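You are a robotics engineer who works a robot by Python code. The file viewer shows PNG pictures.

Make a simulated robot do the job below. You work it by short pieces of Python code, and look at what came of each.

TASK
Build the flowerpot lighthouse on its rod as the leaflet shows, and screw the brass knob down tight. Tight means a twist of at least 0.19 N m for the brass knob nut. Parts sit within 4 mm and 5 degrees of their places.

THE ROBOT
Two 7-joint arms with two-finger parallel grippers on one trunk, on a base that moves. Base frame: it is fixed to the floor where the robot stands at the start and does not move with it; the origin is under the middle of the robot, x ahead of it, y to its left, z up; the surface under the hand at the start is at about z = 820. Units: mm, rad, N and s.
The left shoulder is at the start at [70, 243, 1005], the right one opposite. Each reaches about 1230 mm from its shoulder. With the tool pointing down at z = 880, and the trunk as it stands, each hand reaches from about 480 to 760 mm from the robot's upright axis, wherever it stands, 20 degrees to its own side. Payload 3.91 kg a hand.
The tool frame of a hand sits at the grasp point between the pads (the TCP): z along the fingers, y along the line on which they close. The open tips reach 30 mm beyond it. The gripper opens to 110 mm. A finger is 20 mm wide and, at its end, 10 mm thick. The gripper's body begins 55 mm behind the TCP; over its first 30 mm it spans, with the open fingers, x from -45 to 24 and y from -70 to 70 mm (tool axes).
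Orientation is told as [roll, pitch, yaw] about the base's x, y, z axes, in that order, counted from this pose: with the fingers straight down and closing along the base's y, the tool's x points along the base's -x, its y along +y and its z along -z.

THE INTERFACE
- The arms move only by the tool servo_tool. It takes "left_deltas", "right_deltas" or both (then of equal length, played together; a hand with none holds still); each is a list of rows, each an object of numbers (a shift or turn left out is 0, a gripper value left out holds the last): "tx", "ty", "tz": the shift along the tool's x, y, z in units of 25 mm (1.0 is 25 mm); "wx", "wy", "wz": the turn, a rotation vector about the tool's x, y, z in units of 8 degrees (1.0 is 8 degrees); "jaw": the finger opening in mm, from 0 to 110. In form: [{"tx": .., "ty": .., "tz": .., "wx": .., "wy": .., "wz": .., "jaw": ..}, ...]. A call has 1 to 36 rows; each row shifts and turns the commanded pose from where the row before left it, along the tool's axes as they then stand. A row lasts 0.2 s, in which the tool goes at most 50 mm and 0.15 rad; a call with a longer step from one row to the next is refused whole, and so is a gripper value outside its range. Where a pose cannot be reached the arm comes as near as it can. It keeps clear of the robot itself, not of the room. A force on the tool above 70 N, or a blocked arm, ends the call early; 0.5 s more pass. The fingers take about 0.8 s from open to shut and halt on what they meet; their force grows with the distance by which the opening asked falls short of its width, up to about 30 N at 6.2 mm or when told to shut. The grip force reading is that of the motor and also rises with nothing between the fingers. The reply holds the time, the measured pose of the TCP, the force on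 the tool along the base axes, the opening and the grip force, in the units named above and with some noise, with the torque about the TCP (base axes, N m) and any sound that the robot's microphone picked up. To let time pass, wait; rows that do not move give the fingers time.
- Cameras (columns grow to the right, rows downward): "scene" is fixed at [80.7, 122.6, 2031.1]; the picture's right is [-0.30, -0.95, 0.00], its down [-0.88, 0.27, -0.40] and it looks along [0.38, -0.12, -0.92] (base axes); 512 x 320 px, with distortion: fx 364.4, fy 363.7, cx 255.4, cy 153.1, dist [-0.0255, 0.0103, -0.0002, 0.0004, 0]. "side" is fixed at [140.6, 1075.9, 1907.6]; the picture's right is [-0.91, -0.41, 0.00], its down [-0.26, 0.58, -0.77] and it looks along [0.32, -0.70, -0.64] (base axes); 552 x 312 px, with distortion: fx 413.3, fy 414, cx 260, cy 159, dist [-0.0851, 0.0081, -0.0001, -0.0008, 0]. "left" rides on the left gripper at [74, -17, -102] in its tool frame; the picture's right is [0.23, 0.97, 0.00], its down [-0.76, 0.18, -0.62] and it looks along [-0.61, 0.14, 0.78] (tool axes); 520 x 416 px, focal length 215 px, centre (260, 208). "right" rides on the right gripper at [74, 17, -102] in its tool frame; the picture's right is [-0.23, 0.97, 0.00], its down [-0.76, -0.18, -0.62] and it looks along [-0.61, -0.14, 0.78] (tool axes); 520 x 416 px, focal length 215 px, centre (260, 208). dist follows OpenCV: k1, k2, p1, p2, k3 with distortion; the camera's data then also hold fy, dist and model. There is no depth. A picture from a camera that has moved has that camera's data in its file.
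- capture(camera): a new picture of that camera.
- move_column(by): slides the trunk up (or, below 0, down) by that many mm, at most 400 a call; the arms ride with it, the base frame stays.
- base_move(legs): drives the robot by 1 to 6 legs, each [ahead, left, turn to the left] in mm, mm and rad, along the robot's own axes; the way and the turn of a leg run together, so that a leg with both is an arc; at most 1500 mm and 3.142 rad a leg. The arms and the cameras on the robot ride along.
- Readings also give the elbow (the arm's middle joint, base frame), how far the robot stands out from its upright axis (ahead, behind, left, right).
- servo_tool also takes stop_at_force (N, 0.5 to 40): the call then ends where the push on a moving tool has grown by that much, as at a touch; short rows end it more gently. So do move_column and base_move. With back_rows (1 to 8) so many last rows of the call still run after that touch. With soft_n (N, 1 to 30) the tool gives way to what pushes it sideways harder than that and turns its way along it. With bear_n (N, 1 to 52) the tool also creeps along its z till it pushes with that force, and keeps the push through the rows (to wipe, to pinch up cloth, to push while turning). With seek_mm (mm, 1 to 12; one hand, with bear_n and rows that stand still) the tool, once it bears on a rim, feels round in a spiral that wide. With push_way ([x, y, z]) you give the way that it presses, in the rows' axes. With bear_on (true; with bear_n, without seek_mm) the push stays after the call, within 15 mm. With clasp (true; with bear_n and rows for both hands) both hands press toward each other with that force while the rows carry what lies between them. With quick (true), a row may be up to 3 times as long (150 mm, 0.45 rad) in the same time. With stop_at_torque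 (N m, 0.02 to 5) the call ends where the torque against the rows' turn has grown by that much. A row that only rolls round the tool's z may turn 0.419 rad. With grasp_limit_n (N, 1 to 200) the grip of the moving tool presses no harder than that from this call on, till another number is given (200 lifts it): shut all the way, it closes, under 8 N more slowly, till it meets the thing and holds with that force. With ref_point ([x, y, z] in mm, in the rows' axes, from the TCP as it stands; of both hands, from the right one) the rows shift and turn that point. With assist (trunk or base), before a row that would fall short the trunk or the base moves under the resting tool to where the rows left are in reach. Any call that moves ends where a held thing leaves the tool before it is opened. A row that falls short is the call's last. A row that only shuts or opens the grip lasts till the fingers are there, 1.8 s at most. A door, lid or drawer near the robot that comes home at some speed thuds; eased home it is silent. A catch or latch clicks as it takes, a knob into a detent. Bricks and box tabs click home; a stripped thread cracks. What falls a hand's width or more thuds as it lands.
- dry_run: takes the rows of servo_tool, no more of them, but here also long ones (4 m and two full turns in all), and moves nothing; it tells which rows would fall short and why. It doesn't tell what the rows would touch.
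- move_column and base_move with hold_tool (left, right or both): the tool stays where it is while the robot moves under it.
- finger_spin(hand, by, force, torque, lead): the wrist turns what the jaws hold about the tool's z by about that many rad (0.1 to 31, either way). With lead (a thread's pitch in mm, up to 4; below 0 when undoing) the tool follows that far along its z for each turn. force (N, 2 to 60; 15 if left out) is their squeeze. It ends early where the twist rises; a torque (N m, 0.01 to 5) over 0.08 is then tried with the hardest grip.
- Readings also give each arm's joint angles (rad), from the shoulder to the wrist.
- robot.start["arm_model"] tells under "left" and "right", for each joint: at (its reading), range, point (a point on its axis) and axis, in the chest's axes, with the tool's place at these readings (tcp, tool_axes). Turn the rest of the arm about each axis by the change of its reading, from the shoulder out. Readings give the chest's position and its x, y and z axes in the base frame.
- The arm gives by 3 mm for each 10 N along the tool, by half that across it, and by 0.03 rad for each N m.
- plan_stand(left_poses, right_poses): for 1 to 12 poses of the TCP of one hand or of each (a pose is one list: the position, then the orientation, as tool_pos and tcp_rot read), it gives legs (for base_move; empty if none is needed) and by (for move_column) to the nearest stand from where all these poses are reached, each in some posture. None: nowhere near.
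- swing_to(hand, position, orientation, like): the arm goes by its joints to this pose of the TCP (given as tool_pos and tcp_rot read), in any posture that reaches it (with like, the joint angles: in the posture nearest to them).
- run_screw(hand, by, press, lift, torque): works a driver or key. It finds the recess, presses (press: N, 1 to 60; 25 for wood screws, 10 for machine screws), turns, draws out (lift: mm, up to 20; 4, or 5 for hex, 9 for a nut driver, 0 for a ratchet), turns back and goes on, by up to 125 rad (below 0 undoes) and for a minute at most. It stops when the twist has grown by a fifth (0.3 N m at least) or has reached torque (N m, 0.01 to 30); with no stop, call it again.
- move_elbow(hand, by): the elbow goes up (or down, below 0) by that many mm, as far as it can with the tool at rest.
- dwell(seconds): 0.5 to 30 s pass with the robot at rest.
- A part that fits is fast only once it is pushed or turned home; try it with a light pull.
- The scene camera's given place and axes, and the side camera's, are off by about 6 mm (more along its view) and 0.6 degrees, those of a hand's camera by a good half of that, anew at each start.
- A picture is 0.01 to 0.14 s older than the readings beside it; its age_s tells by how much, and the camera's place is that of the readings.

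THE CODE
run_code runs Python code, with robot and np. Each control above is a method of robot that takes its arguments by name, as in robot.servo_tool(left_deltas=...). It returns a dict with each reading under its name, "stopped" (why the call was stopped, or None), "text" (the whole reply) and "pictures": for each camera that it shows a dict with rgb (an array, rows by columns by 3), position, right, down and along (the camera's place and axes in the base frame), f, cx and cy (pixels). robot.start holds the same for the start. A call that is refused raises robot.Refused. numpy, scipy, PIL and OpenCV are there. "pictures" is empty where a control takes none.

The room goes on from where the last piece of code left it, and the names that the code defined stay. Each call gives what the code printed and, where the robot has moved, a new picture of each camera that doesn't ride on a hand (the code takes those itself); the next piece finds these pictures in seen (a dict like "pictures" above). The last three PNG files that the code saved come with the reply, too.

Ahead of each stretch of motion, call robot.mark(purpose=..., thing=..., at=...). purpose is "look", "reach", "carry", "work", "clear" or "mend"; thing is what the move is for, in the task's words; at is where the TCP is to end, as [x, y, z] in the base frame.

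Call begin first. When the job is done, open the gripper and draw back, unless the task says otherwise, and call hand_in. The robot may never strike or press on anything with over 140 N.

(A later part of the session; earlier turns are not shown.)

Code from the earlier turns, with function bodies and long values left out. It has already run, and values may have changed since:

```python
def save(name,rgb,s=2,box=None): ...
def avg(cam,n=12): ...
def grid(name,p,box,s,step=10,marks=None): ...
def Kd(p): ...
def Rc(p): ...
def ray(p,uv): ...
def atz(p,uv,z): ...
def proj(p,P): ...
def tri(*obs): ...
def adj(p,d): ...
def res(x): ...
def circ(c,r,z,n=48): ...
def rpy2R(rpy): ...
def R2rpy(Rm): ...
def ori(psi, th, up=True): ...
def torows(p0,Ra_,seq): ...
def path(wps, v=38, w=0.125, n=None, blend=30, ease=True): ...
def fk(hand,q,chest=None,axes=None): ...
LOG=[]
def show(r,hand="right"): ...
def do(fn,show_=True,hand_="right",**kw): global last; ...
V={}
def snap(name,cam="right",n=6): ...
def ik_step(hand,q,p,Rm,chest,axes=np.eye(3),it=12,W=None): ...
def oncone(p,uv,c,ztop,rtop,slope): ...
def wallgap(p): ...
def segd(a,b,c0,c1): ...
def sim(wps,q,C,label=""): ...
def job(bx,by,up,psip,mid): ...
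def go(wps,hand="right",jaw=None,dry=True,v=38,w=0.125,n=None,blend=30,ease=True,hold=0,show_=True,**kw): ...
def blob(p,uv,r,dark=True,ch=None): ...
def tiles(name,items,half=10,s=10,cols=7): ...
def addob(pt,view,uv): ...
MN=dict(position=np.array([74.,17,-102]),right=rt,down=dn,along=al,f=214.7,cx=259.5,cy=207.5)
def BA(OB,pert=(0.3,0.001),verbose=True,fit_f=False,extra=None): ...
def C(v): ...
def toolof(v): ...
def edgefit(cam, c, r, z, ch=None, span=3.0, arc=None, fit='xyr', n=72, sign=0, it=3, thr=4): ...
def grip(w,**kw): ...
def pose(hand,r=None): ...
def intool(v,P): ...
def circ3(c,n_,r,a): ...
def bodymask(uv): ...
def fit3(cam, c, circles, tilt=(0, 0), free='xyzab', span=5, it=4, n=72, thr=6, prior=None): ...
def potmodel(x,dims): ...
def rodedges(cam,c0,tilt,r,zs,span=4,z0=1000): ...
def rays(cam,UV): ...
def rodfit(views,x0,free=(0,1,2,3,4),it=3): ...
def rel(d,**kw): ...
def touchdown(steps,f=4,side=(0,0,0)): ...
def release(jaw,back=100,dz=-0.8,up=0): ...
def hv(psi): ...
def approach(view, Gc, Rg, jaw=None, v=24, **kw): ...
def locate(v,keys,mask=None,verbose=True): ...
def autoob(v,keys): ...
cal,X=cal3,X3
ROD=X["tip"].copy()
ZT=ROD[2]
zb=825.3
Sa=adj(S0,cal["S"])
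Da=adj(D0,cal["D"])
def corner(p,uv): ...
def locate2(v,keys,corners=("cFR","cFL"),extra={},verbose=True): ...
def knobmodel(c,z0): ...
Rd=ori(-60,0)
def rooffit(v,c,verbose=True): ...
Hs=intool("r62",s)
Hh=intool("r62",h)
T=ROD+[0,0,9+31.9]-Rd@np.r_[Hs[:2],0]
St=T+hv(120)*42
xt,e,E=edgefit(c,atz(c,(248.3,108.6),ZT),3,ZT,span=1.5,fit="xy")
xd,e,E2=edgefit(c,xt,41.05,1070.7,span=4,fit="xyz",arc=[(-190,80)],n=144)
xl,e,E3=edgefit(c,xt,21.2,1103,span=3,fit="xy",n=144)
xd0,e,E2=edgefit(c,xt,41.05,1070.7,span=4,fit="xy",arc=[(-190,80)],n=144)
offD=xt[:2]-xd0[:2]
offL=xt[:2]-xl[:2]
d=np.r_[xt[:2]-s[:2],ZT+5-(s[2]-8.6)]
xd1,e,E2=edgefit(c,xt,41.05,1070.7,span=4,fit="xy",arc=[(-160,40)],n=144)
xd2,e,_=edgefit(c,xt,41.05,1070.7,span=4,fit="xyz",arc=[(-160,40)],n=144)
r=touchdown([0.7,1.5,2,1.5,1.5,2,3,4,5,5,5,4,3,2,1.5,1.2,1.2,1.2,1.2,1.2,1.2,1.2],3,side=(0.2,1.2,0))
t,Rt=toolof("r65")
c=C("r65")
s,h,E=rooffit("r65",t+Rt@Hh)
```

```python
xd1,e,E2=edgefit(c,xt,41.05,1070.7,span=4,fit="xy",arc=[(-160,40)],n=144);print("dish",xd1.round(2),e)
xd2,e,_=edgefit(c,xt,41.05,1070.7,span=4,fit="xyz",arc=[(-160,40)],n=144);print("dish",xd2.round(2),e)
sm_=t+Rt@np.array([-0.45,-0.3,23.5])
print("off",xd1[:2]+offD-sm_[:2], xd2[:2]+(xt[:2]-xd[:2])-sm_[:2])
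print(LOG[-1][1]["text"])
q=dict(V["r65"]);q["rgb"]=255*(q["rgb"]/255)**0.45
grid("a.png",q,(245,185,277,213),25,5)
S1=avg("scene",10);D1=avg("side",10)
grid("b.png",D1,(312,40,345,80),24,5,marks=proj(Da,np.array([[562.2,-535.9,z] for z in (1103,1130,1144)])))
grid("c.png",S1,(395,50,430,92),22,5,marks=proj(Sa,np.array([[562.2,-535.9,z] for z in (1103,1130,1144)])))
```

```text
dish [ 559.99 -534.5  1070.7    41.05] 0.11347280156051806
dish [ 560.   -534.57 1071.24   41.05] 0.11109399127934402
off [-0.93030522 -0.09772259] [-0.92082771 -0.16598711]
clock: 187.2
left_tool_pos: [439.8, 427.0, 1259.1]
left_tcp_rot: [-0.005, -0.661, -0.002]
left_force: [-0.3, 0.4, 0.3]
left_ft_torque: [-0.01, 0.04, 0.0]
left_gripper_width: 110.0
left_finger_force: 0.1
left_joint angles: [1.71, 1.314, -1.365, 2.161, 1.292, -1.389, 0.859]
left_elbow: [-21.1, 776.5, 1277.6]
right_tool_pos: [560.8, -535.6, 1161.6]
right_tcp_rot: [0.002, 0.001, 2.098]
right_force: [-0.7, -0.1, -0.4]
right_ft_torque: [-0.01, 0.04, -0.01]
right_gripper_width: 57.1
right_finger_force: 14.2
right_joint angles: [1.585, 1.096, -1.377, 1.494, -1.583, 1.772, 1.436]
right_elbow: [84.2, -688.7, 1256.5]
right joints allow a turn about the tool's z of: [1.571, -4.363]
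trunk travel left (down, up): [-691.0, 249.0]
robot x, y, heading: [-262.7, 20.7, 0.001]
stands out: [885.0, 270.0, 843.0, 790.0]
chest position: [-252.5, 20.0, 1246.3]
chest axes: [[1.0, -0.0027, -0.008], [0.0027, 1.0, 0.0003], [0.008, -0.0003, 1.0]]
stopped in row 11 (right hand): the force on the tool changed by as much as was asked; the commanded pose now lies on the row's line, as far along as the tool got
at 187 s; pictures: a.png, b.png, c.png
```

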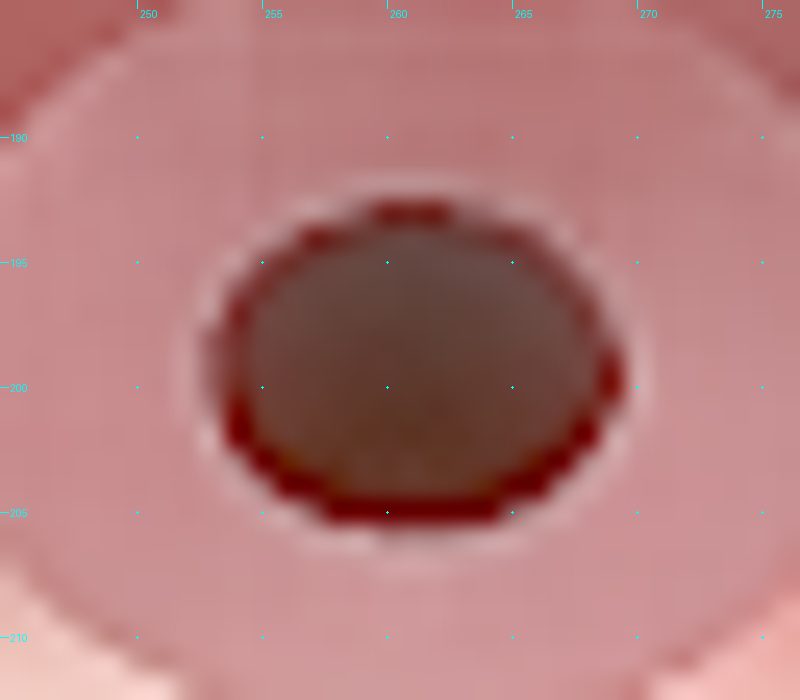

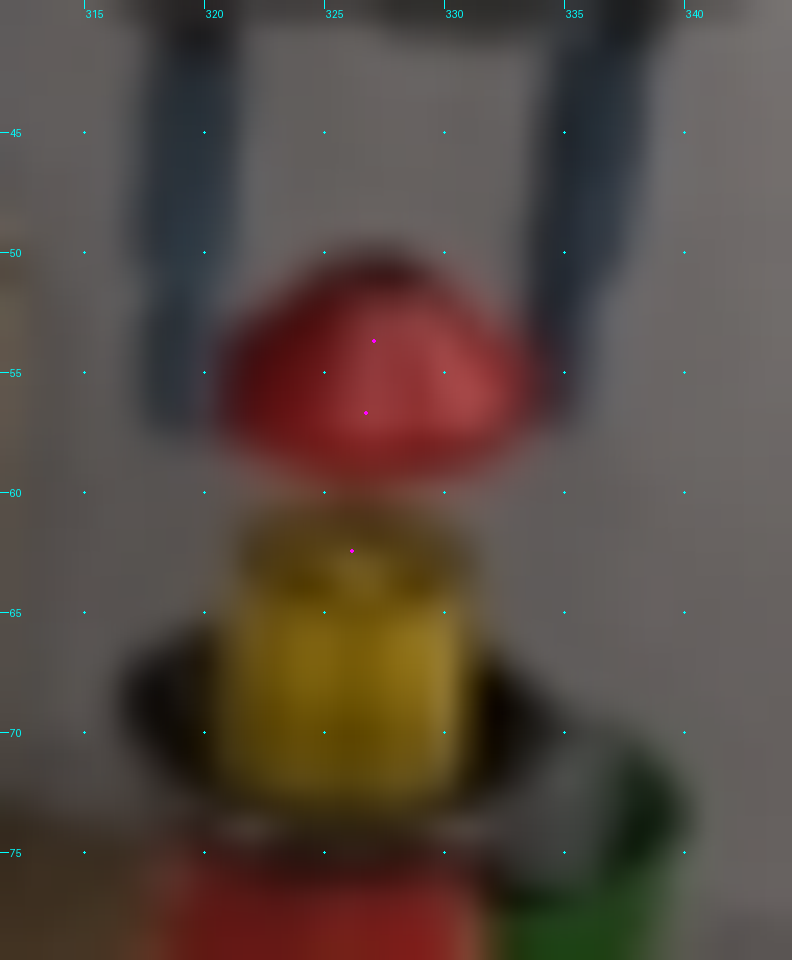

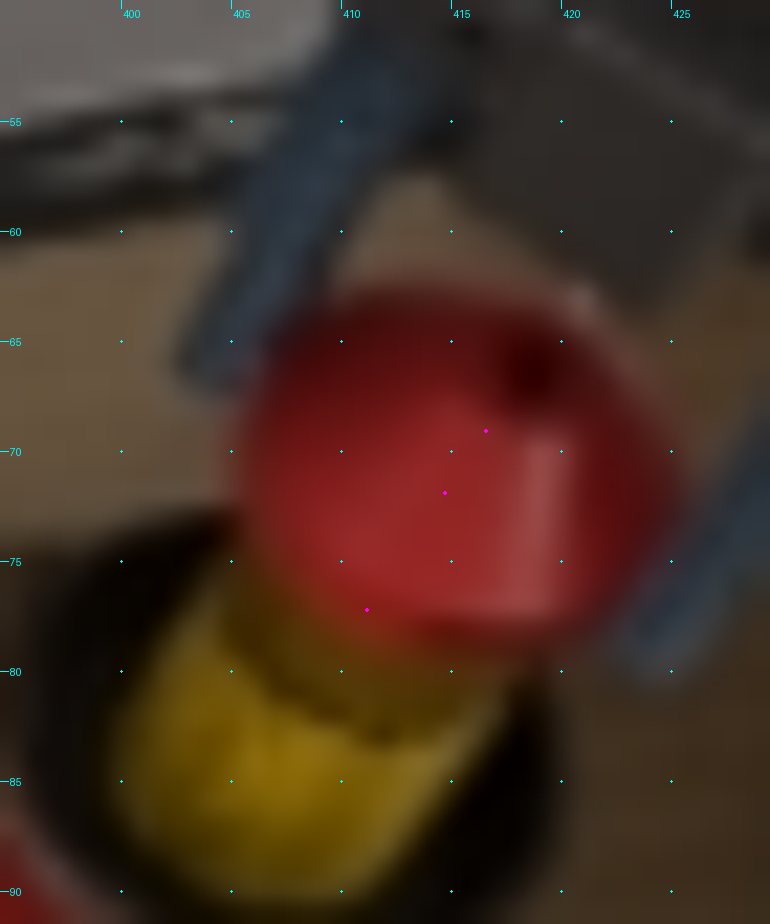

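```python
r=touchdown([1.5,2.5,3,3.5,3.5,3.5,3,2.5,1.5,1.2,1.2,1.2,1.2,1.2,1.2],3.5,side=(-0.85,-0.1,0))
snap("r66",n=10)
t,Rt=toolof("r66");c=C("r66")
s,h,E=rooffit("r66",t+Rt@Hh); print(intool("r66",s).round(2),intool("r66",h).round(2))
xd2,e,E2=edgefit(c,xt,41.05,1070.7,span=4,fit="xyz",arc=[(-160,40)],n=144);print("dish",xd2.round(2),e)
grid("b.png",V["r66"],(190,100,340,240),7,10,marks=np.vstack([E,E2,proj(c,circ(h,3,ZT,16))]))
```

```text
t 190.4 stopped: stopped in row 13 (right hand): the force on the tool changed by as much as was asked; the commanded pose now lies on the row's line, as far along as the tool got
right {'tool_pos': [560.4, -533.9, 1136.2], 'tcp_rot': [0.002, 0.001, 2.098], 'force': [0.5, 0.3, 3.3], 'ft_torque': [-0.05, 0.05, 0.02], 'gripper_width': 57.1, 'finger_force': 14.4, 'joint angles': [1.553, 1.103, -1.382, 1.506, -1.593, 1.738, 1.44], 'elbow': [80.6, -691.1, 1248.9]}
{"right joints allow a turn about the tool's z of": [1.571, -4.363], 'robot x, y, heading': [-262.7, 20.7, 0.001], 'chest position': [-252.6, 20.2, 1246.3], 'stopped in row 13 (right hand)': "the force on the tool changed by as much as was asked; the commanded pose now lies on the row's line, as far along as the tool got"}
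skirt [ 560.6  -534.53 1113.13   29.05] 0.14 hole [ 559.83 -534.8  1132.03] cone h 18.9
[-0.42 -0.43 23.42] [-0.57  0.41  4.52]
dish [ 560.46 -534.57 1070.86   41.05] 0.08505253942590973
at 190 s; pictures: scene, side, b.png
```

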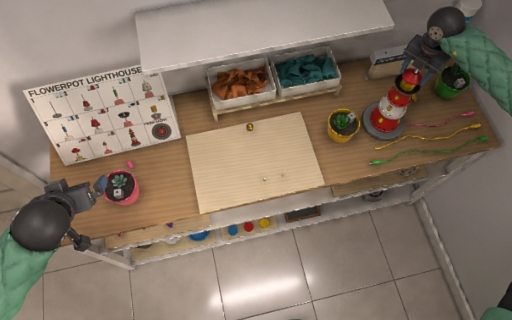

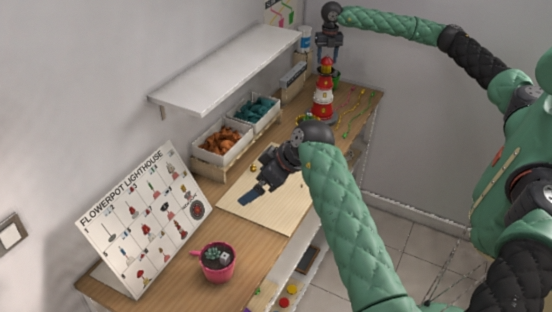

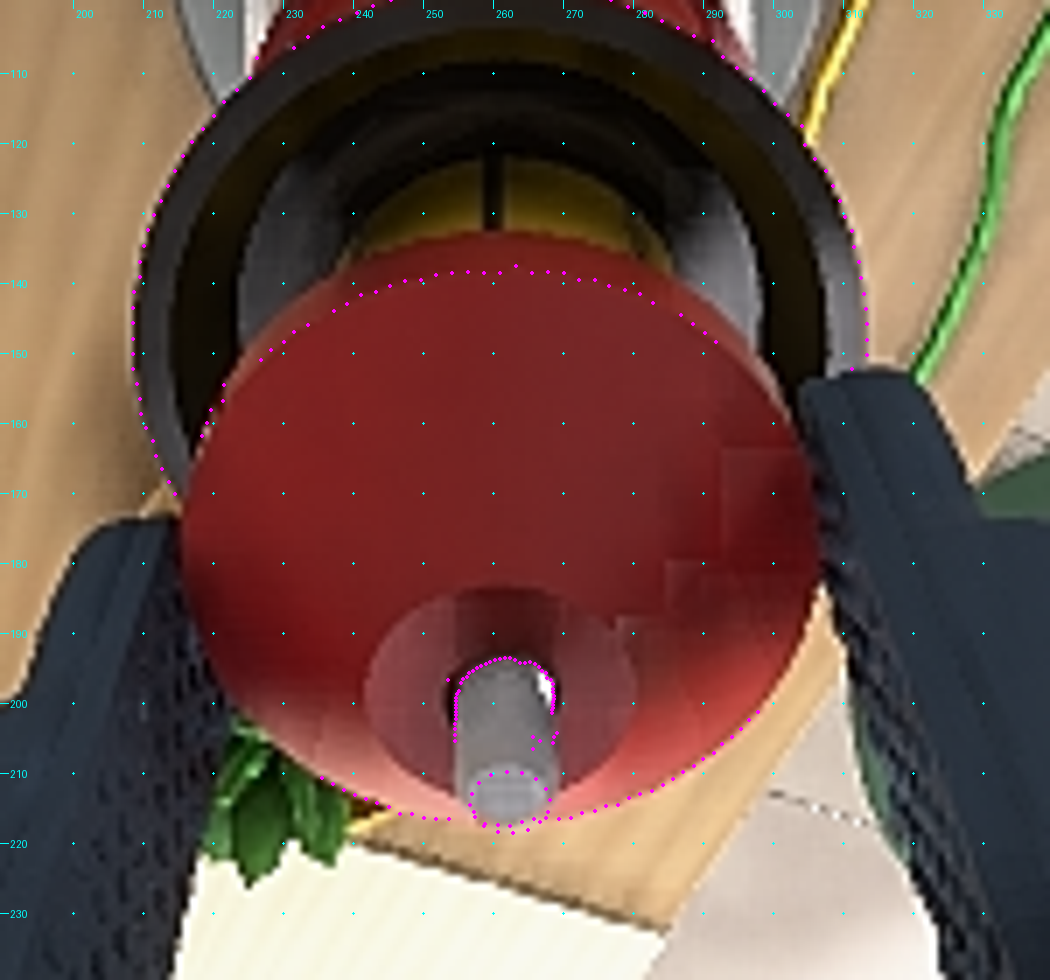

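```python
p,Rm=pose("right")
robot.mark(purpose="clear",thing="red roof",at=[float(v) for v in (p+[0,0,60])])
r=release(76,60,dz=0)
snap("r67",n=10)
grid("a.png",V["r67"],(170,60,350,230),6,10)
mt=adj(MN,cal["d"]);mt.update(cx=cal["cx"],cy=cal["cy"])
for uv in [(85,281),(452,229.5),(70,297),(519,300),(493,245),(110,272)]:
    v=ray(mt,uv); print(uv,[ (mt["position"]+v*(z-mt["position"][2])/v[2]).round(0) for z in(-50,-55,-65)])
print("rack front top-left",tri((C("r6"),(272,21)),(C("r7"),(279,13.5)),(C("r5"),(139.5,96.5))))
print("rack foot",tri((C("r6"),(281.5,72)),(C("r7"),(289.5,86.5)),(C("r23"),(205,56))))
print("bin1 front left top",tri((C("r5"),(127,72.5)),(C("r9"),(74.5,144)),(C("r19"),(76,130))))
print("bin1 front right top",tri((C("r5"),(215,79.5)),(C("r19"),(152,138.5)),(C("r45"),(92,82.5))))
print("bin2 front right top",tri((C("r5"),(343,89)),(C("r19"),(251.5,147.5)),(C("r45"),(206.5,84.5))))
print("rack front top-right",tri((C("r5"),(343,117)),(C("r15"),(191.5,51.5)),(C("r22"),(212,90))))
```

```text
t 192.5 stopped: None
right {'tool_pos': [559.4, -534.4, 1195.6], 'tcp_rot': [0.004, 0.001, 2.1], 'force': [-0.4, -0.3, 0.7], 'ft_torque': [0.01, 0.0, -0.01], 'gripper_width': 76.3, 'finger_force': 0.0, 'joint angles': [1.611, 1.087, -1.349, 1.482, -1.578, 1.826, 1.436], 'elbow': [88.5, -684.0, 1265.4]}
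{"right joints allow a turn about the tool's z of": [1.571, -4.363], 'robot x, y, heading': [-262.7, 20.7, 0.001], 'chest position': [-252.4, 20.3, 1246.3]}
(85, 281) [array([ 18., -61., -50.]), array([ 24., -52., -55.]), array([ 36., -35., -65.])]
(452, 229.5) [array([ 17.,  59., -50.]), array([ 24.,  54., -55.]), array([ 36.,  44., -65.])]
(70, 297) [array([  9., -75., -50.]), array([ 16., -64., -55.]), array([ 31., -44., -65.])]
(519, 300) [array([-30.,  96., -50.]), array([-19.,  87., -55.]), array([  5.,  69., -65.])]
(493, 245) [array([  8.,  73., -50.]), array([ 15.,  66., -55.]), array([ 29.,  53., -65.])]
(110, 272) [array([ 21., -49., -50.]), array([ 26., -41., -55.]), array([ 38., -27., -65.])]
rack front top-left (array([752.04415552,  64.33784908, 891.77571383]), [array([0.4, 0.5]), array([-0.1,  1.2]), array([-0.4, -0.5])])
rack foot (array([762.10338936,  62.48670001, 811.52059099]), [array([0.1, 0.3]), array([-0.2,  0. ]), array([-0. , -0.4])])
bin1 front left top (array([762.18310762,  51.26559096, 947.59532392]), [array([0.5, 0.5]), array([-0.2,  0.1]), array([-0.4, -0.5])])
bin1 front right top (array([ 740.87187495, -168.54402004,  948.76914839]), [array([1.6, 0.8]), array([-2.4, -1. ]), array([1.2, 0.7])])
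bin2 front right top (array([ 722.57530085, -405.76589723,  948.15761922]), [array([0.5, 0.2]), array([-0.4, -0.7]), array([-0. ,  0.7])])
rack front top-right (array([ 712.885392  , -415.62192644,  889.30348621]), [array([-0.2,  0.6]), array([-1. ,  0.4]), array([ 0.9, -1.1])])
at 192 s; pictures: scene, side, a.png
```

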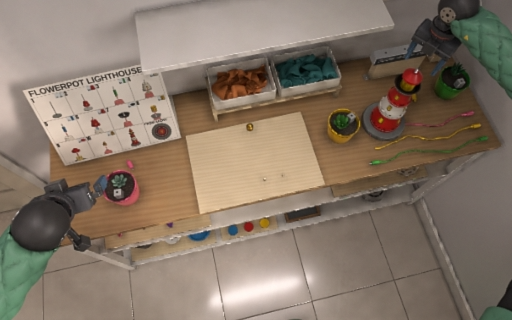

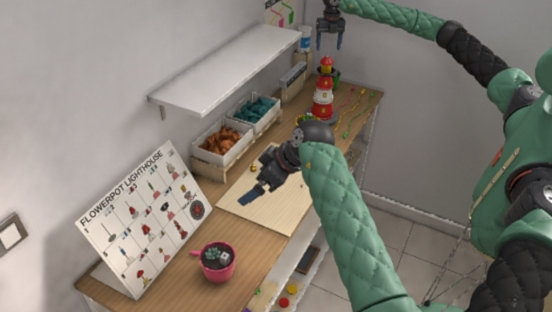

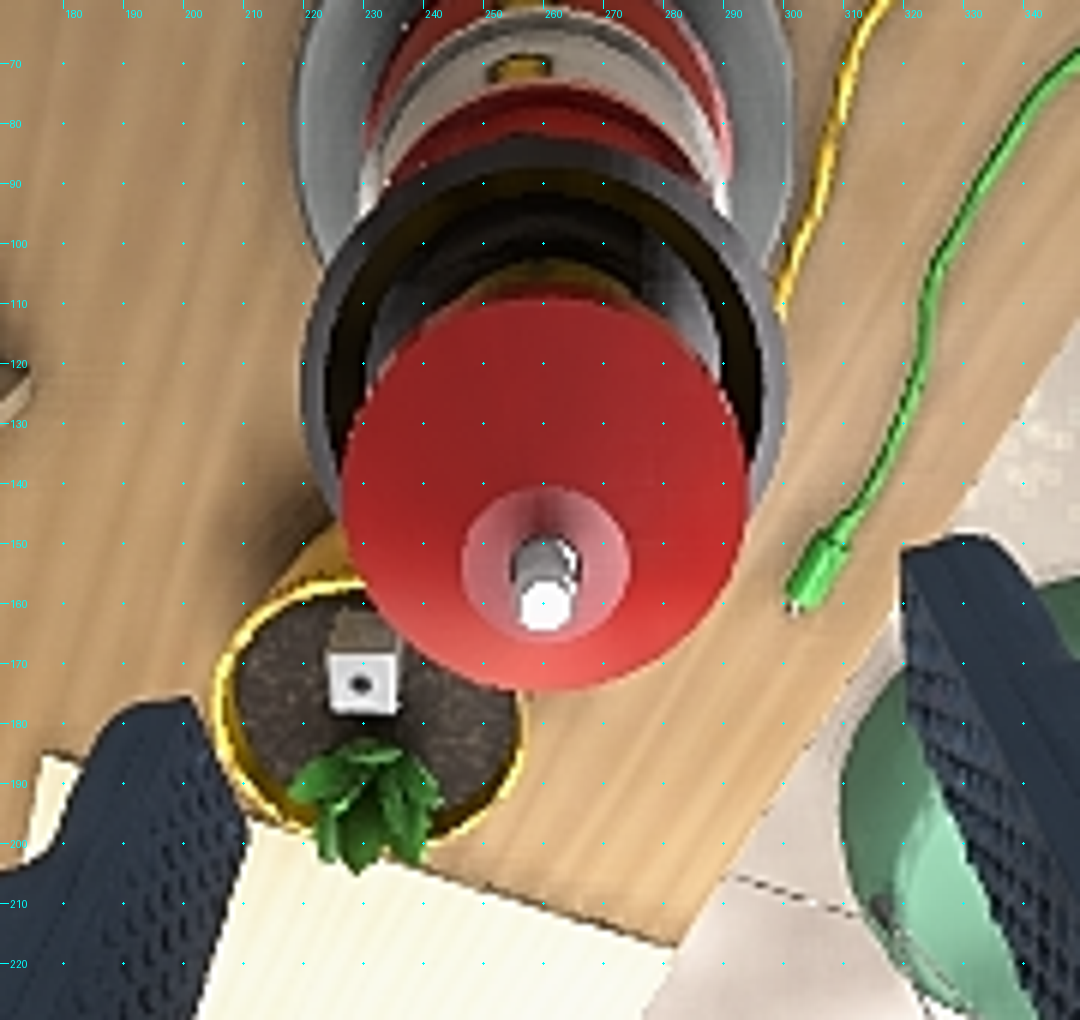

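```python
D1=avg("side",12);S1=avg("scene",12)
p,Rm=pose("right")
box=np.array([[xx,yy,zz] for xx in(24,-45) for yy in(-55,55) for zz in np.arange(-55,-101,-5)])
W=p+box@Rm.T
grid("a.png",D1,(305,0,355,55),20,5,marks=proj(Da,W))
grid("b.png",S1,(400,5,470,75),14,5,marks=proj(Sa,W))
for uv in [(0,387),(20,355),(40,340),(505,300),(480,295)]:
    v=ray(mt,uv); print(uv,[ (mt["position"]+v*(xx-mt["position"][0])/v[0]).round(0) for xx in(24,30)])
```

```text
(0, 387) [array([ 24., -54., -81.]), array([ 30., -45., -83.])]
(20, 355) [array([ 24., -56., -75.]), array([ 30., -46., -78.])]
(40, 340) [array([ 24., -53., -72.]), array([ 30., -44., -75.])]
(505, 300) [array([ 24.,  51., -73.]), array([ 30.,  46., -76.])]
(480, 295) [array([ 24.,  48., -72.]), array([ 30.,  44., -75.])]
at 192 s; pictures: a.png, b.png
```

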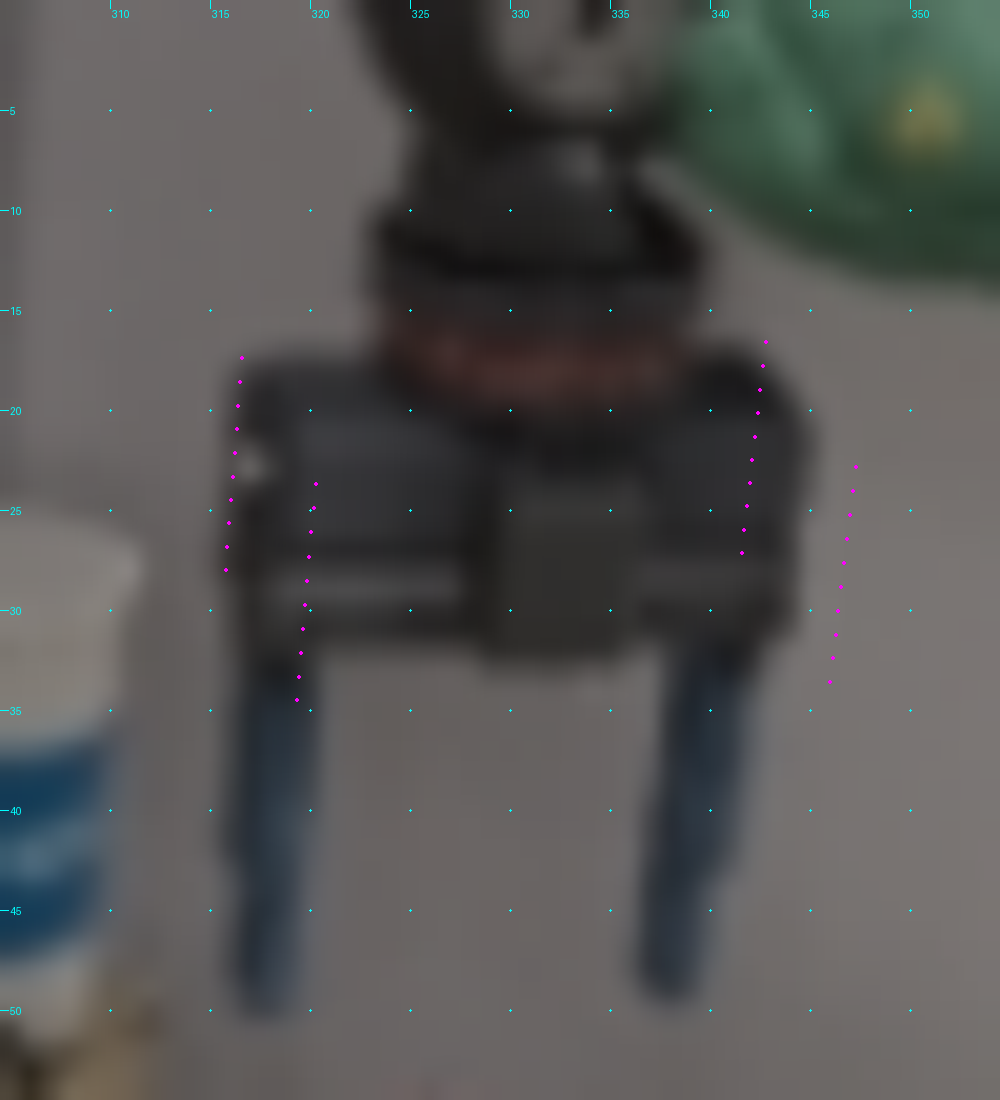

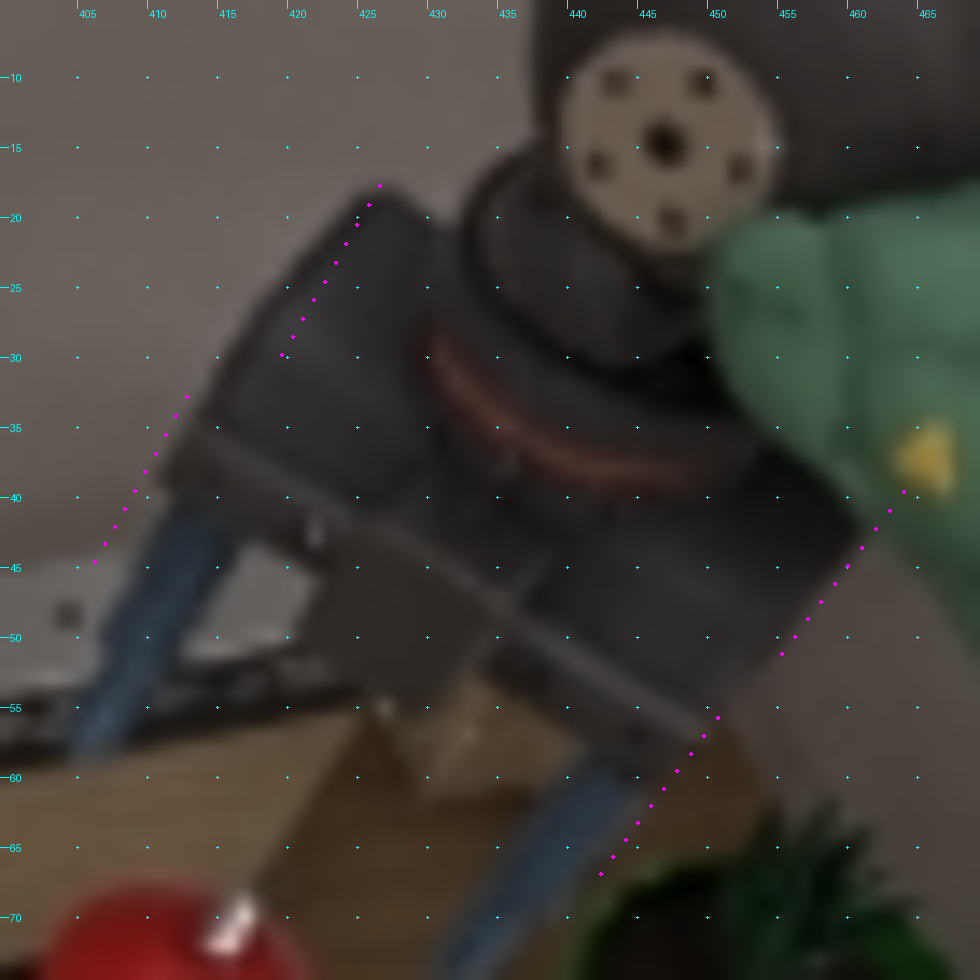

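```python
Rk=ori(-95.4,0); KN=np.array([688.5,-52.3])
robot.mark(purpose="reach",thing="brass knob",at=[688.5,-52.3,857.0])
r=go([((562,-440,1192),ori(-64,0)),((612,-95,958),ori(-90,0)),((684,-52.3,912),Rk)],jaw=44,blend=35)
snap("r68",n=10)
c=C("r68")
grid("a.png",V["r68"],(0,0,520,300),3,20)
uv=proj(c,np.r_[KN,zb+15])[0].astype(int)
grid("b.png",V["r68"],(uv[0]-30,uv[1]-30,uv[0]+30,uv[1]+30),16,5,marks=proj(c,knobmodel(KN,zb)))
```

```text
t 197.3 stopped: None
right {'tool_pos': [689.2, -51.9, 913.2], 'tcp_rot': [-0.003, -0.001, 1.471], 'force': [0.2, -0.3, -0.1], 'ft_torque': [-0.01, -0.01, 0.0], 'gripper_width': 44.1, 'finger_force': 0.1, 'joint angles': [1.367, 0.389, -1.478, 1.218, -1.761, 1.508, 2.492], 'elbow': [311.3, -393.5, 1149.9]}
{"right joints allow a turn about the tool's z of": [0.524, -5.411], 'robot x, y, heading': [-262.6, 20.8, 0.003], 'chest position': [-250.5, 24.1, 1246.4]}
rows 18 miss [5.1 0.1 1.5] rot miss [-0.    -0.005 -0.005]
at 197 s; pictures: scene, side, a.png, b.png
```

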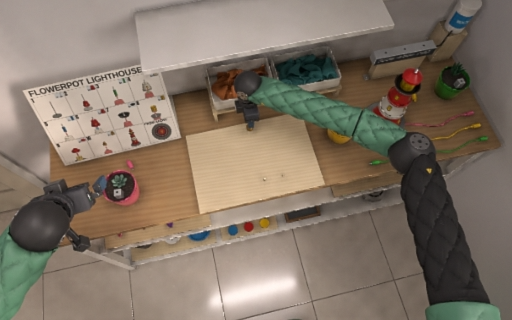

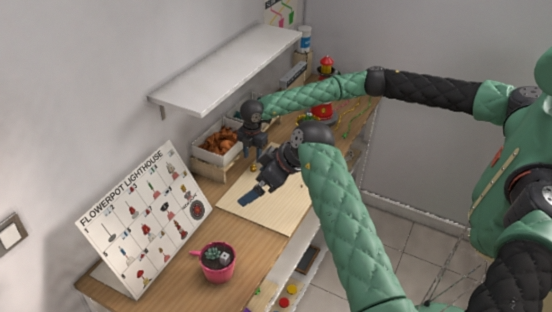

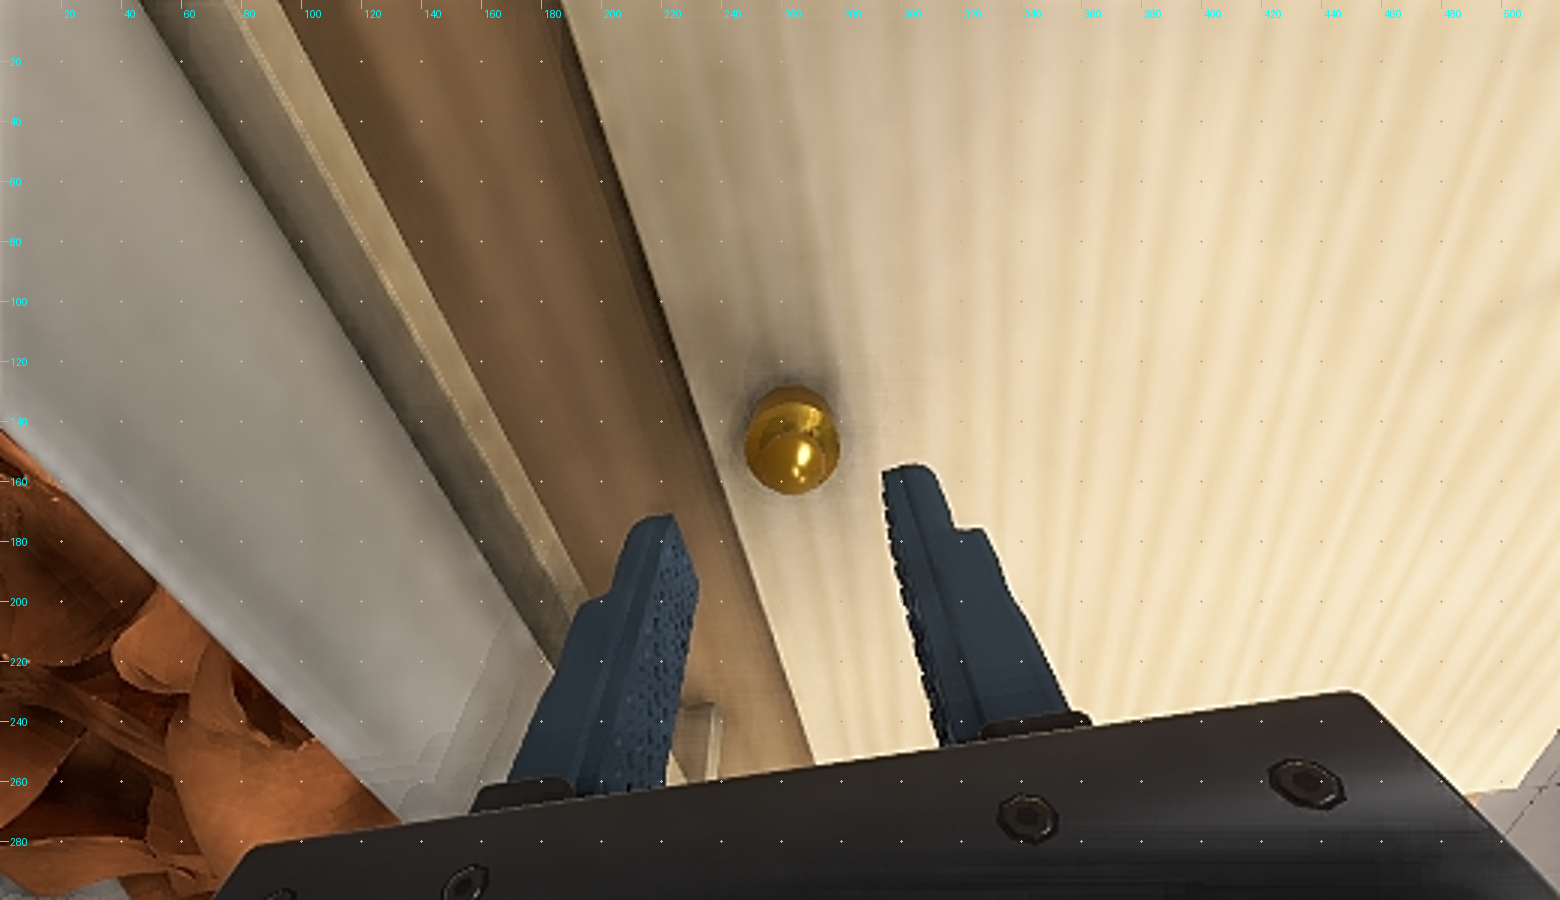

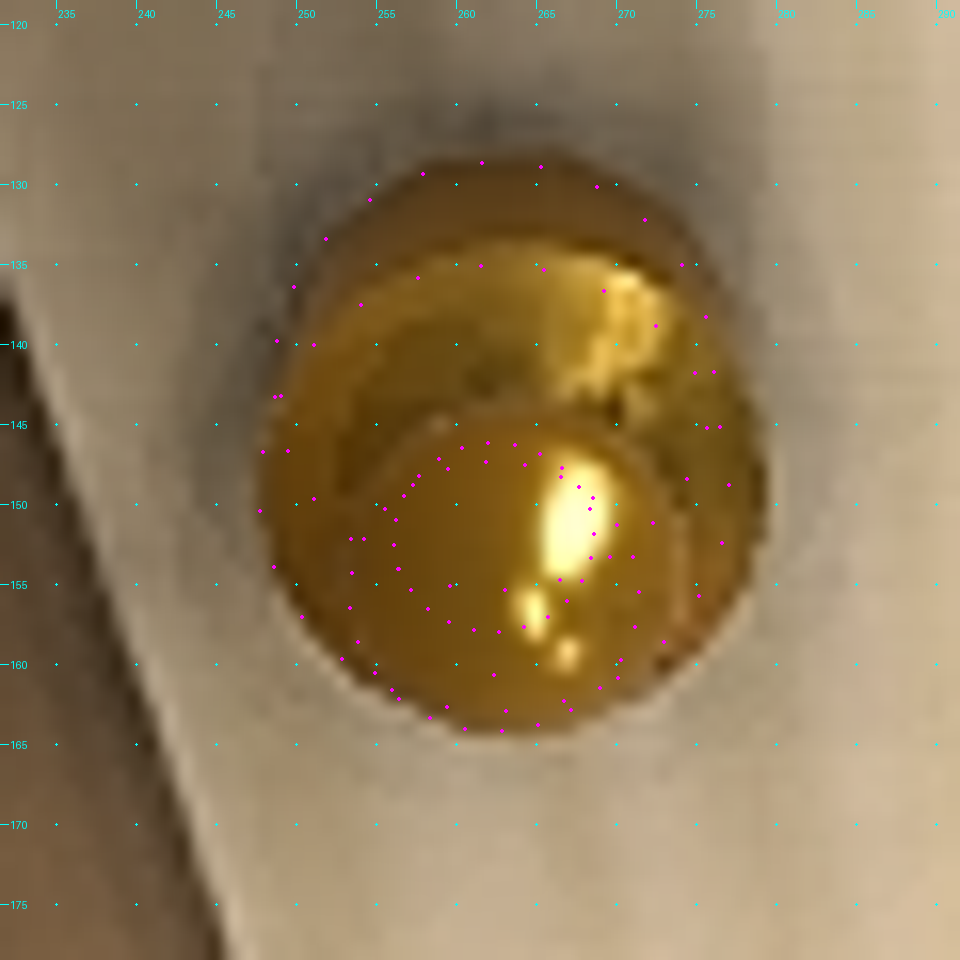

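```python
xk,e,E=edgefit(c,KN+[-0.7,-0.3],12.9,zb+14,span=2.5,fit="xyr",n=144,arc=[(-10,55),(115,180),(-130,-70)]);print(xk.round(2),e)
xf,e,E2=edgefit(c,xk,xk[3],zb,span=2,fit="xy",n=144,arc=[(-150,-50)]);print("foot",xf.round(2),e)
n_=hv(-5.4)
print("bin rim gap",[round(float((atz(c,uv,948)[:2]-xk[:2])@n_[:2]),1) for uv in[(2,143),(66,207),(132,272)]], toolof("r68")[0])
assert min((atz(c,uv,948)[:2]-xk[:2])@n_[:2] for uv in[(2,143),(66,207),(132,272)])>58
Gc=np.r_[xk[:2],zb+30+3.5]
t,Rt=toolof("r68");p,Rm=pose("right");d=Gc-t;print(d)
seq=[(p+np.r_[d[:2]*min(1,(i+1)/2),d[2]*(i+1)/12],Rk) for i in range(12)]
r=do("servo_tool",right_deltas=torows(p,Rm,seq),stop_at_force=4)
snap("r69",n=10);c=C("r69")
xk2,e,E=edgefit(c,xk,xk[3],zb+14,span=3,fit="xyz",n=144,arc=[(-10,55),(115,180),(-130,-70)]);print(xk2.round(2),e,intool("r69",xk2).round(2))
uv=proj(c,np.r_[KN,zb+15])[0].astype(int)
grid("b.png",V["r69"],(uv[0]-45,uv[1]-40,uv[0]+45,uv[1]+40),12,5,marks=np.vstack([E,proj(c,circ(xk2,xk[3],xk2[2]-14))]))
```

```text
[687.67 -51.53 839.3   13.06] 0.10922122228494399
foot [687.72 -51.53 825.3   13.06] 0.1385232949294904
bin rim gap [63.5, 63.7, 63.6] [689.10517549 -52.49386823 913.80195545]
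[ -1.43711755   0.96041041 -55.00195545]
t 200.1 stopped: None
right {'tool_pos': [686.8, -50.7, 857.8], 'tcp_rot': [-0.001, 0.001, 1.478], 'force': [-0.2, -0.5, 1.7], 'ft_torque': [0.03, 0.03, -0.01], 'gripper_width': 44.1, 'finger_force': 0.0, 'joint angles': [1.316, 0.374, -1.497, 1.182, -1.791, 1.454, 2.47], 'elbow': [304.9, -389.3, 1118.9]}
{"right joints allow a turn about the tool's z of": [0.524, -5.411], 'robot x, y, heading': [-262.7, 20.7, 0.001], 'chest position': [-250.6, 24.1, 1246.4]}
[687.43 -52.09 840.36  13.06] 0.14808891154856932 [-0.15  0.2  17.95]
at 200 s; pictures: scene, side, b.png
```

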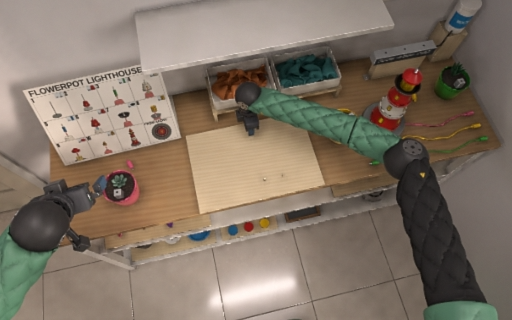

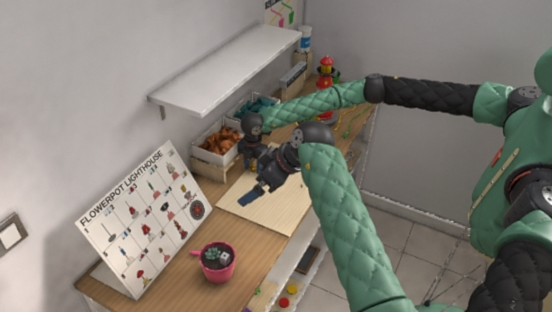

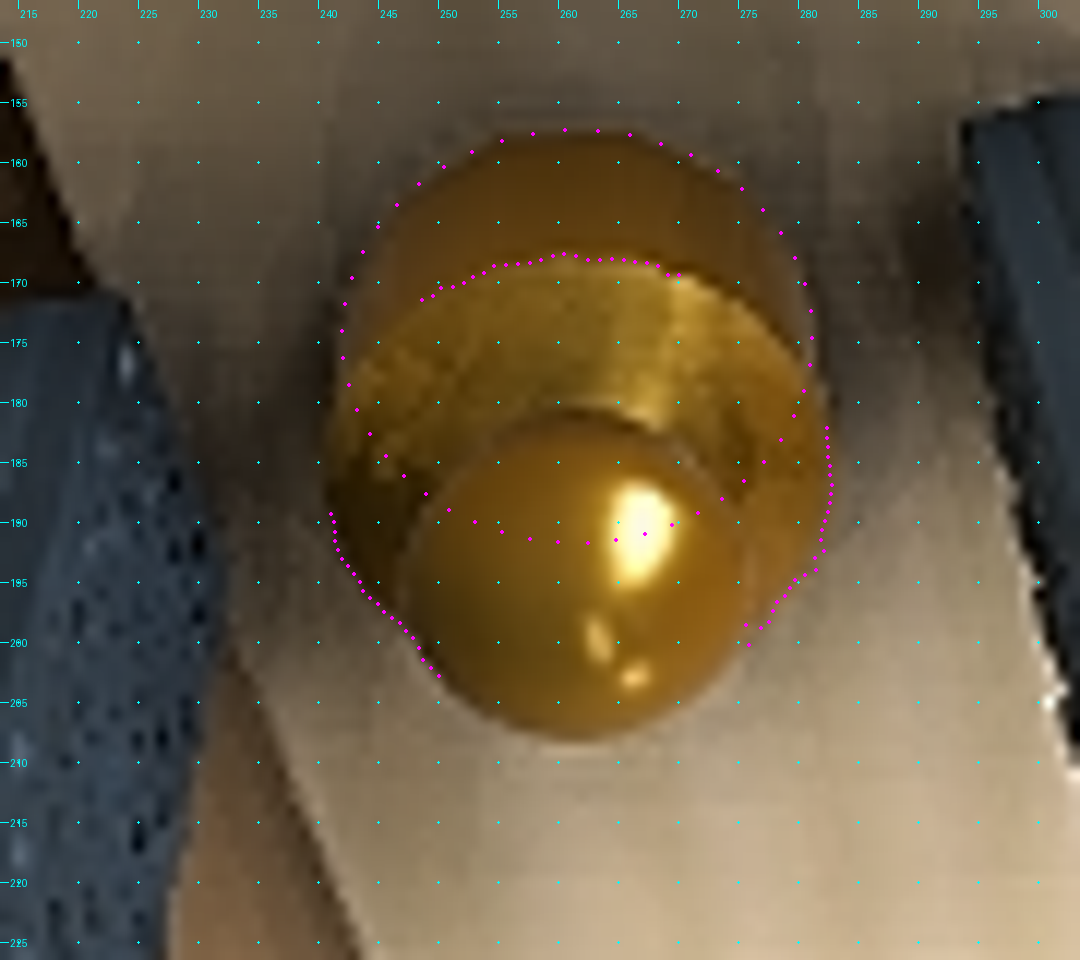

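```python
c=C("r67")
s67,e,E=edgefit(c,(560.4,-535),29.05,1112.5,span=3,fit="xyz",n=144);print("roof skirt",s67.round(2),e)
h67,e,E=edgefit(c,s67,10.9,s67[2]+18,span=3,fit="xyr",n=144);print("roof top",h67.round(2),e)
t67,e,E=edgefit(c,atz(c,(260.2,160.3),s67[2]+31.3),3,s67[2]+31.3,span=1.5,fit="xy");print("tip",t67.round(2),e)
d67,e,E=edgefit(c,s67,41.05,1070.7,span=3,fit="xyz",arc=[(-160,40)],n=144);print("dish",d67.round(2),e)
r=grip(0,grasp_limit_n=20)
snap("r70",n=10);c=C("r70")
KA=[(-10,30),(140,180),(-130,-70)]
xk2,e,E=edgefit(c,xk2,13.06,xk2[2],span=3,fit="xy",n=144,arc=KA);print(xk2.round(2),e,intool("r70",xk2).round(2))
assert 23<r["right_gripper_width"]<28
T=np.array([560.5,-535.1,ZT+9+32])
robot.mark(purpose="carry",thing="brass knob",at=[560.5,-535.1,1175.0])
p,Rm=pose("right")
r=go([(p+[-2,0,50],Rm),((605,-90,962),ori(-90,0)),((560,-440,T[2]+4),ori(-62,0)),(T,Rd)],blend=28)
snap("r71",n=12);c=C("r71")
t,Rt=toolof("r71")
xk3,e,E=edgefit(c,t+Rt@intool("r70",xk2),13.06,(t+Rt@intool("r70",xk2))[2],span=2,fit="xy",n=144,arc=[(20,70),(170,220),(-100,-30)]);print(xk3.round(2),e,intool("r71",xk3).round(2))
s1,e,E2=edgefit(c,(560.4,-535),29.05,1112.5,span=4,fit="xyz",n=144,arc=[(-150,30)]);print("roof skirt",s1.round(2),e)
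d1,e,E3=edgefit(c,s1,41.05,1070.7,span=3,fit="xyz",arc=[(-160,40)],n=144);print("dish",d1.round(2),e)
grid("b.png",V["r71"],(190,70,340,230),7,10,marks=np.vstack([E,E2,E3]))
```

```text
roof skirt [ 559.48 -534.31 1113.71   29.05] 0.18478584945638898
roof top [ 559.4  -534.32 1131.71   11.04] 0.08505147730809004
tip [ 559.62 -535.18 1145.01    3.  ] 0.1763778411690828
dish [ 559.43 -534.11 1071.09   41.05] 0.09219976487983128
t 201.2 stopped: None
right {'tool_pos': [686.6, -50.4, 857.9], 'tcp_rot': [0.0, -0.001, 1.479], 'force': [0.8, 0.6, 2.5], 'mean force': [0.04, -0.63, 1.76], 'ft_torque': [0.03, -0.03, -0.03], 'gripper_width': 25.4, 'finger_force': 17.3, 'joint angles': [1.314, 0.374, -1.496, 1.18, -1.787, 1.454, 2.468], 'elbow': [306.8, -388.3, 1118.2]}
{"right joints allow a turn about the tool's z of": [0.524, -5.411], 'robot x, y, heading': [-262.7, 20.7, 0.001], 'chest position': [-250.8, 24.1, 1246.4]}
[686.79 -51.04 840.36  13.06] 0.2375972036042515 [ 0.01 -0.5  18.23]
t 206.5 stopped: None
right {'tool_pos': [558.8, -535.6, 1184.3], 'tcp_rot': [0.0, 0.005, 2.092], 'force': [-0.2, -0.5, -1.8], 'ft_torque': [0.0, 0.0, -0.01], 'gripper_width': 25.3, 'finger_force': 17.7, 'joint angles': [1.576, 1.096, -1.33, 1.497, -1.595, 1.808, 1.443], 'elbow': [84.5, -688.5, 1260.7]}
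{"right joints allow a turn about the tool's z of": [1.571, -4.363], 'robot x, y, heading': [-262.7, 20.7, 0.001], 'chest position': [-253.0, 20.1, 1251.6]}
rows 20 miss [-1.7 -0.6 -0.7] rot miss [-0.003 -0.002 -0.001]
[ 559.27 -535.48 1166.45   13.06] 0.332190925029456 [-0.17 -0.58 18.23]
roof skirt [ 560.94 -534.81 1109.09   29.05] 0.26733853299479393
dish [ 560.6  -533.67 1070.74   41.05] 0.11517199024623682
at 207 s; pictures: scene, side, b.png
```

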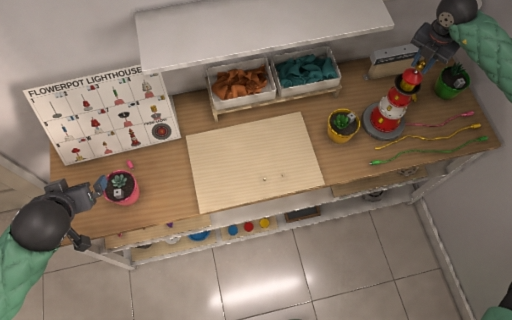

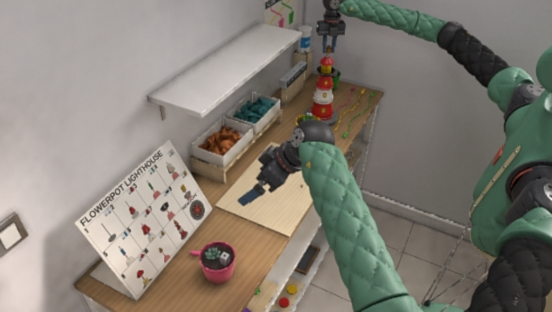

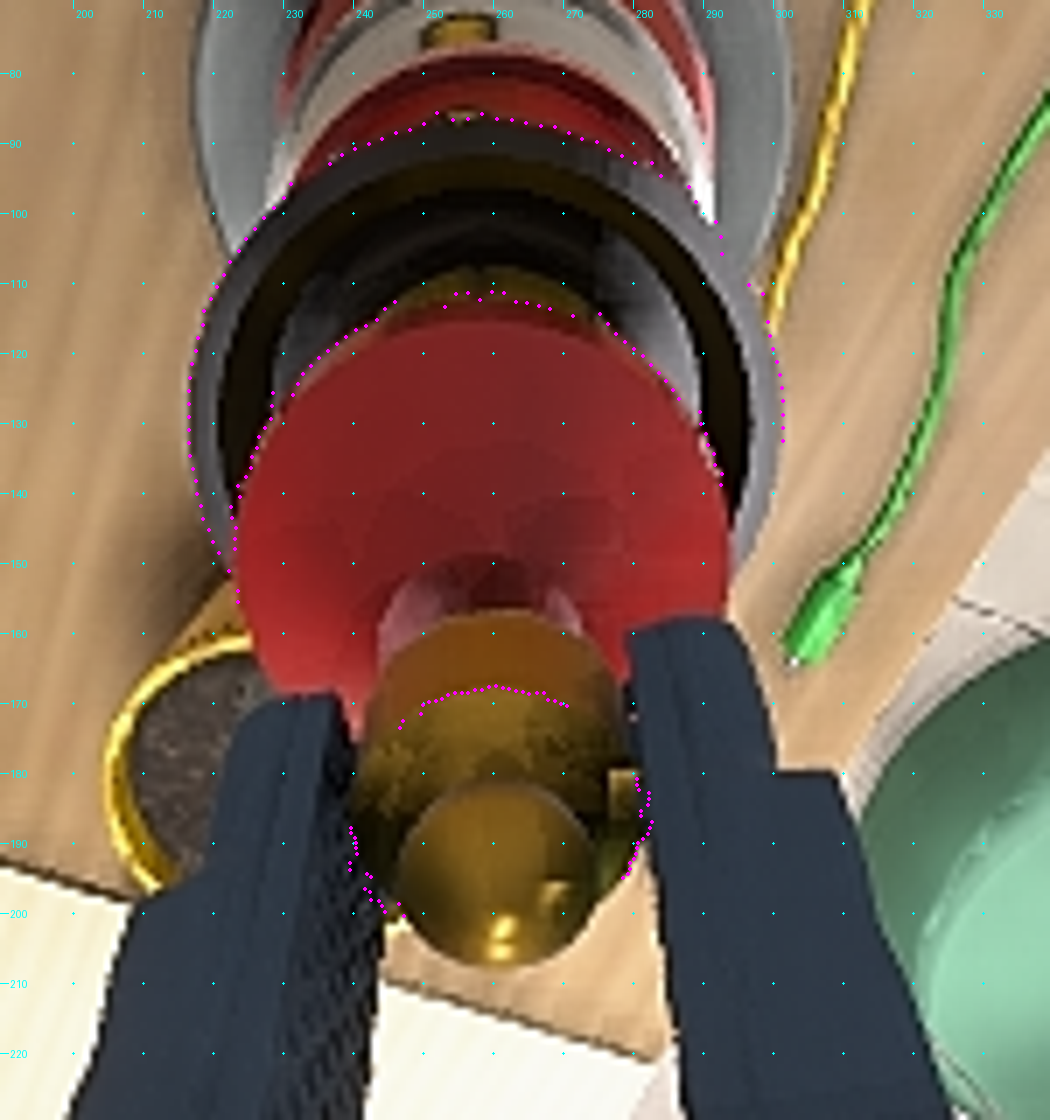

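```python
Hk=np.array([-0.1,-0.4,32.2]); offD=np.array([0.15,-0.7])
kb=t+Rt@Hk; d=np.r_[d1[:2]+offD-kb[:2],0]; print(kb,d)
r=touchdown([1.2,2,2,1.5,1,1,1,1,1,1,1,1,1],3,side=d)
def knobstate(name):
    snap(name,n=12);c=C(name);t,Rt=toolof(name)
    dd,e,E3=edgefit(c,(560.5,-534.3),41.05,1070.7,span=4,fit="xyz",arc=[(-160,40)],n=144)
    kb=t+Rt@Hk; print("dish",dd.round(2),round(e,2),"knob foot",kb.round(2),"off",(dd[:2]+offD-kb[:2]).round(2),"foot over dish rim",round(kb[2]-dd[2],2))
    return E3,dd
E3,dd=knobstate("r72")
grid("b.png",V["r72"],(190,70,340,230),7,10,marks=E3)
```

```text
[ 559.17700986 -535.66505429 1152.47528743] [1.57209435 1.29392244 0.        ]
t 209.8 stopped: stopped in row 13 (right hand): the force on the tool changed by as much as was asked; the commanded pose now lies on the row's line, as far along as the tool got
right {'tool_pos': [559.4, -534.5, 1169.5], 'tcp_rot': [0.002, 0.003, 2.092], 'force': [-2.0, -0.9, -0.5], 'ft_torque': [0.02, 0.05, 0.07], 'gripper_width': 25.3, 'finger_force': 17.5, 'joint angles': [1.557, 1.094, -1.333, 1.499, -1.602, 1.789, 1.447], 'elbow': [84.8, -684.5, 1255.0]}
{"right joints allow a turn about the tool's z of": [1.571, -4.363], 'robot x, y, heading': [-262.7, 20.7, 0.001], 'chest position': [-253.3, 20.0, 1251.6], 'stopped in row 13 (right hand)': "the force on the tool changed by as much as was asked; the commanded pose now lies on the row's line, as far along as the tool got"}
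dish [ 559.2  -533.45 1070.41   41.05] 0.13 knob foot [ 559.5  -533.43 1137.21] off [-0.16 -0.73] foot over dish rim 66.81
at 210 s; pictures: scene, side, b.png
```

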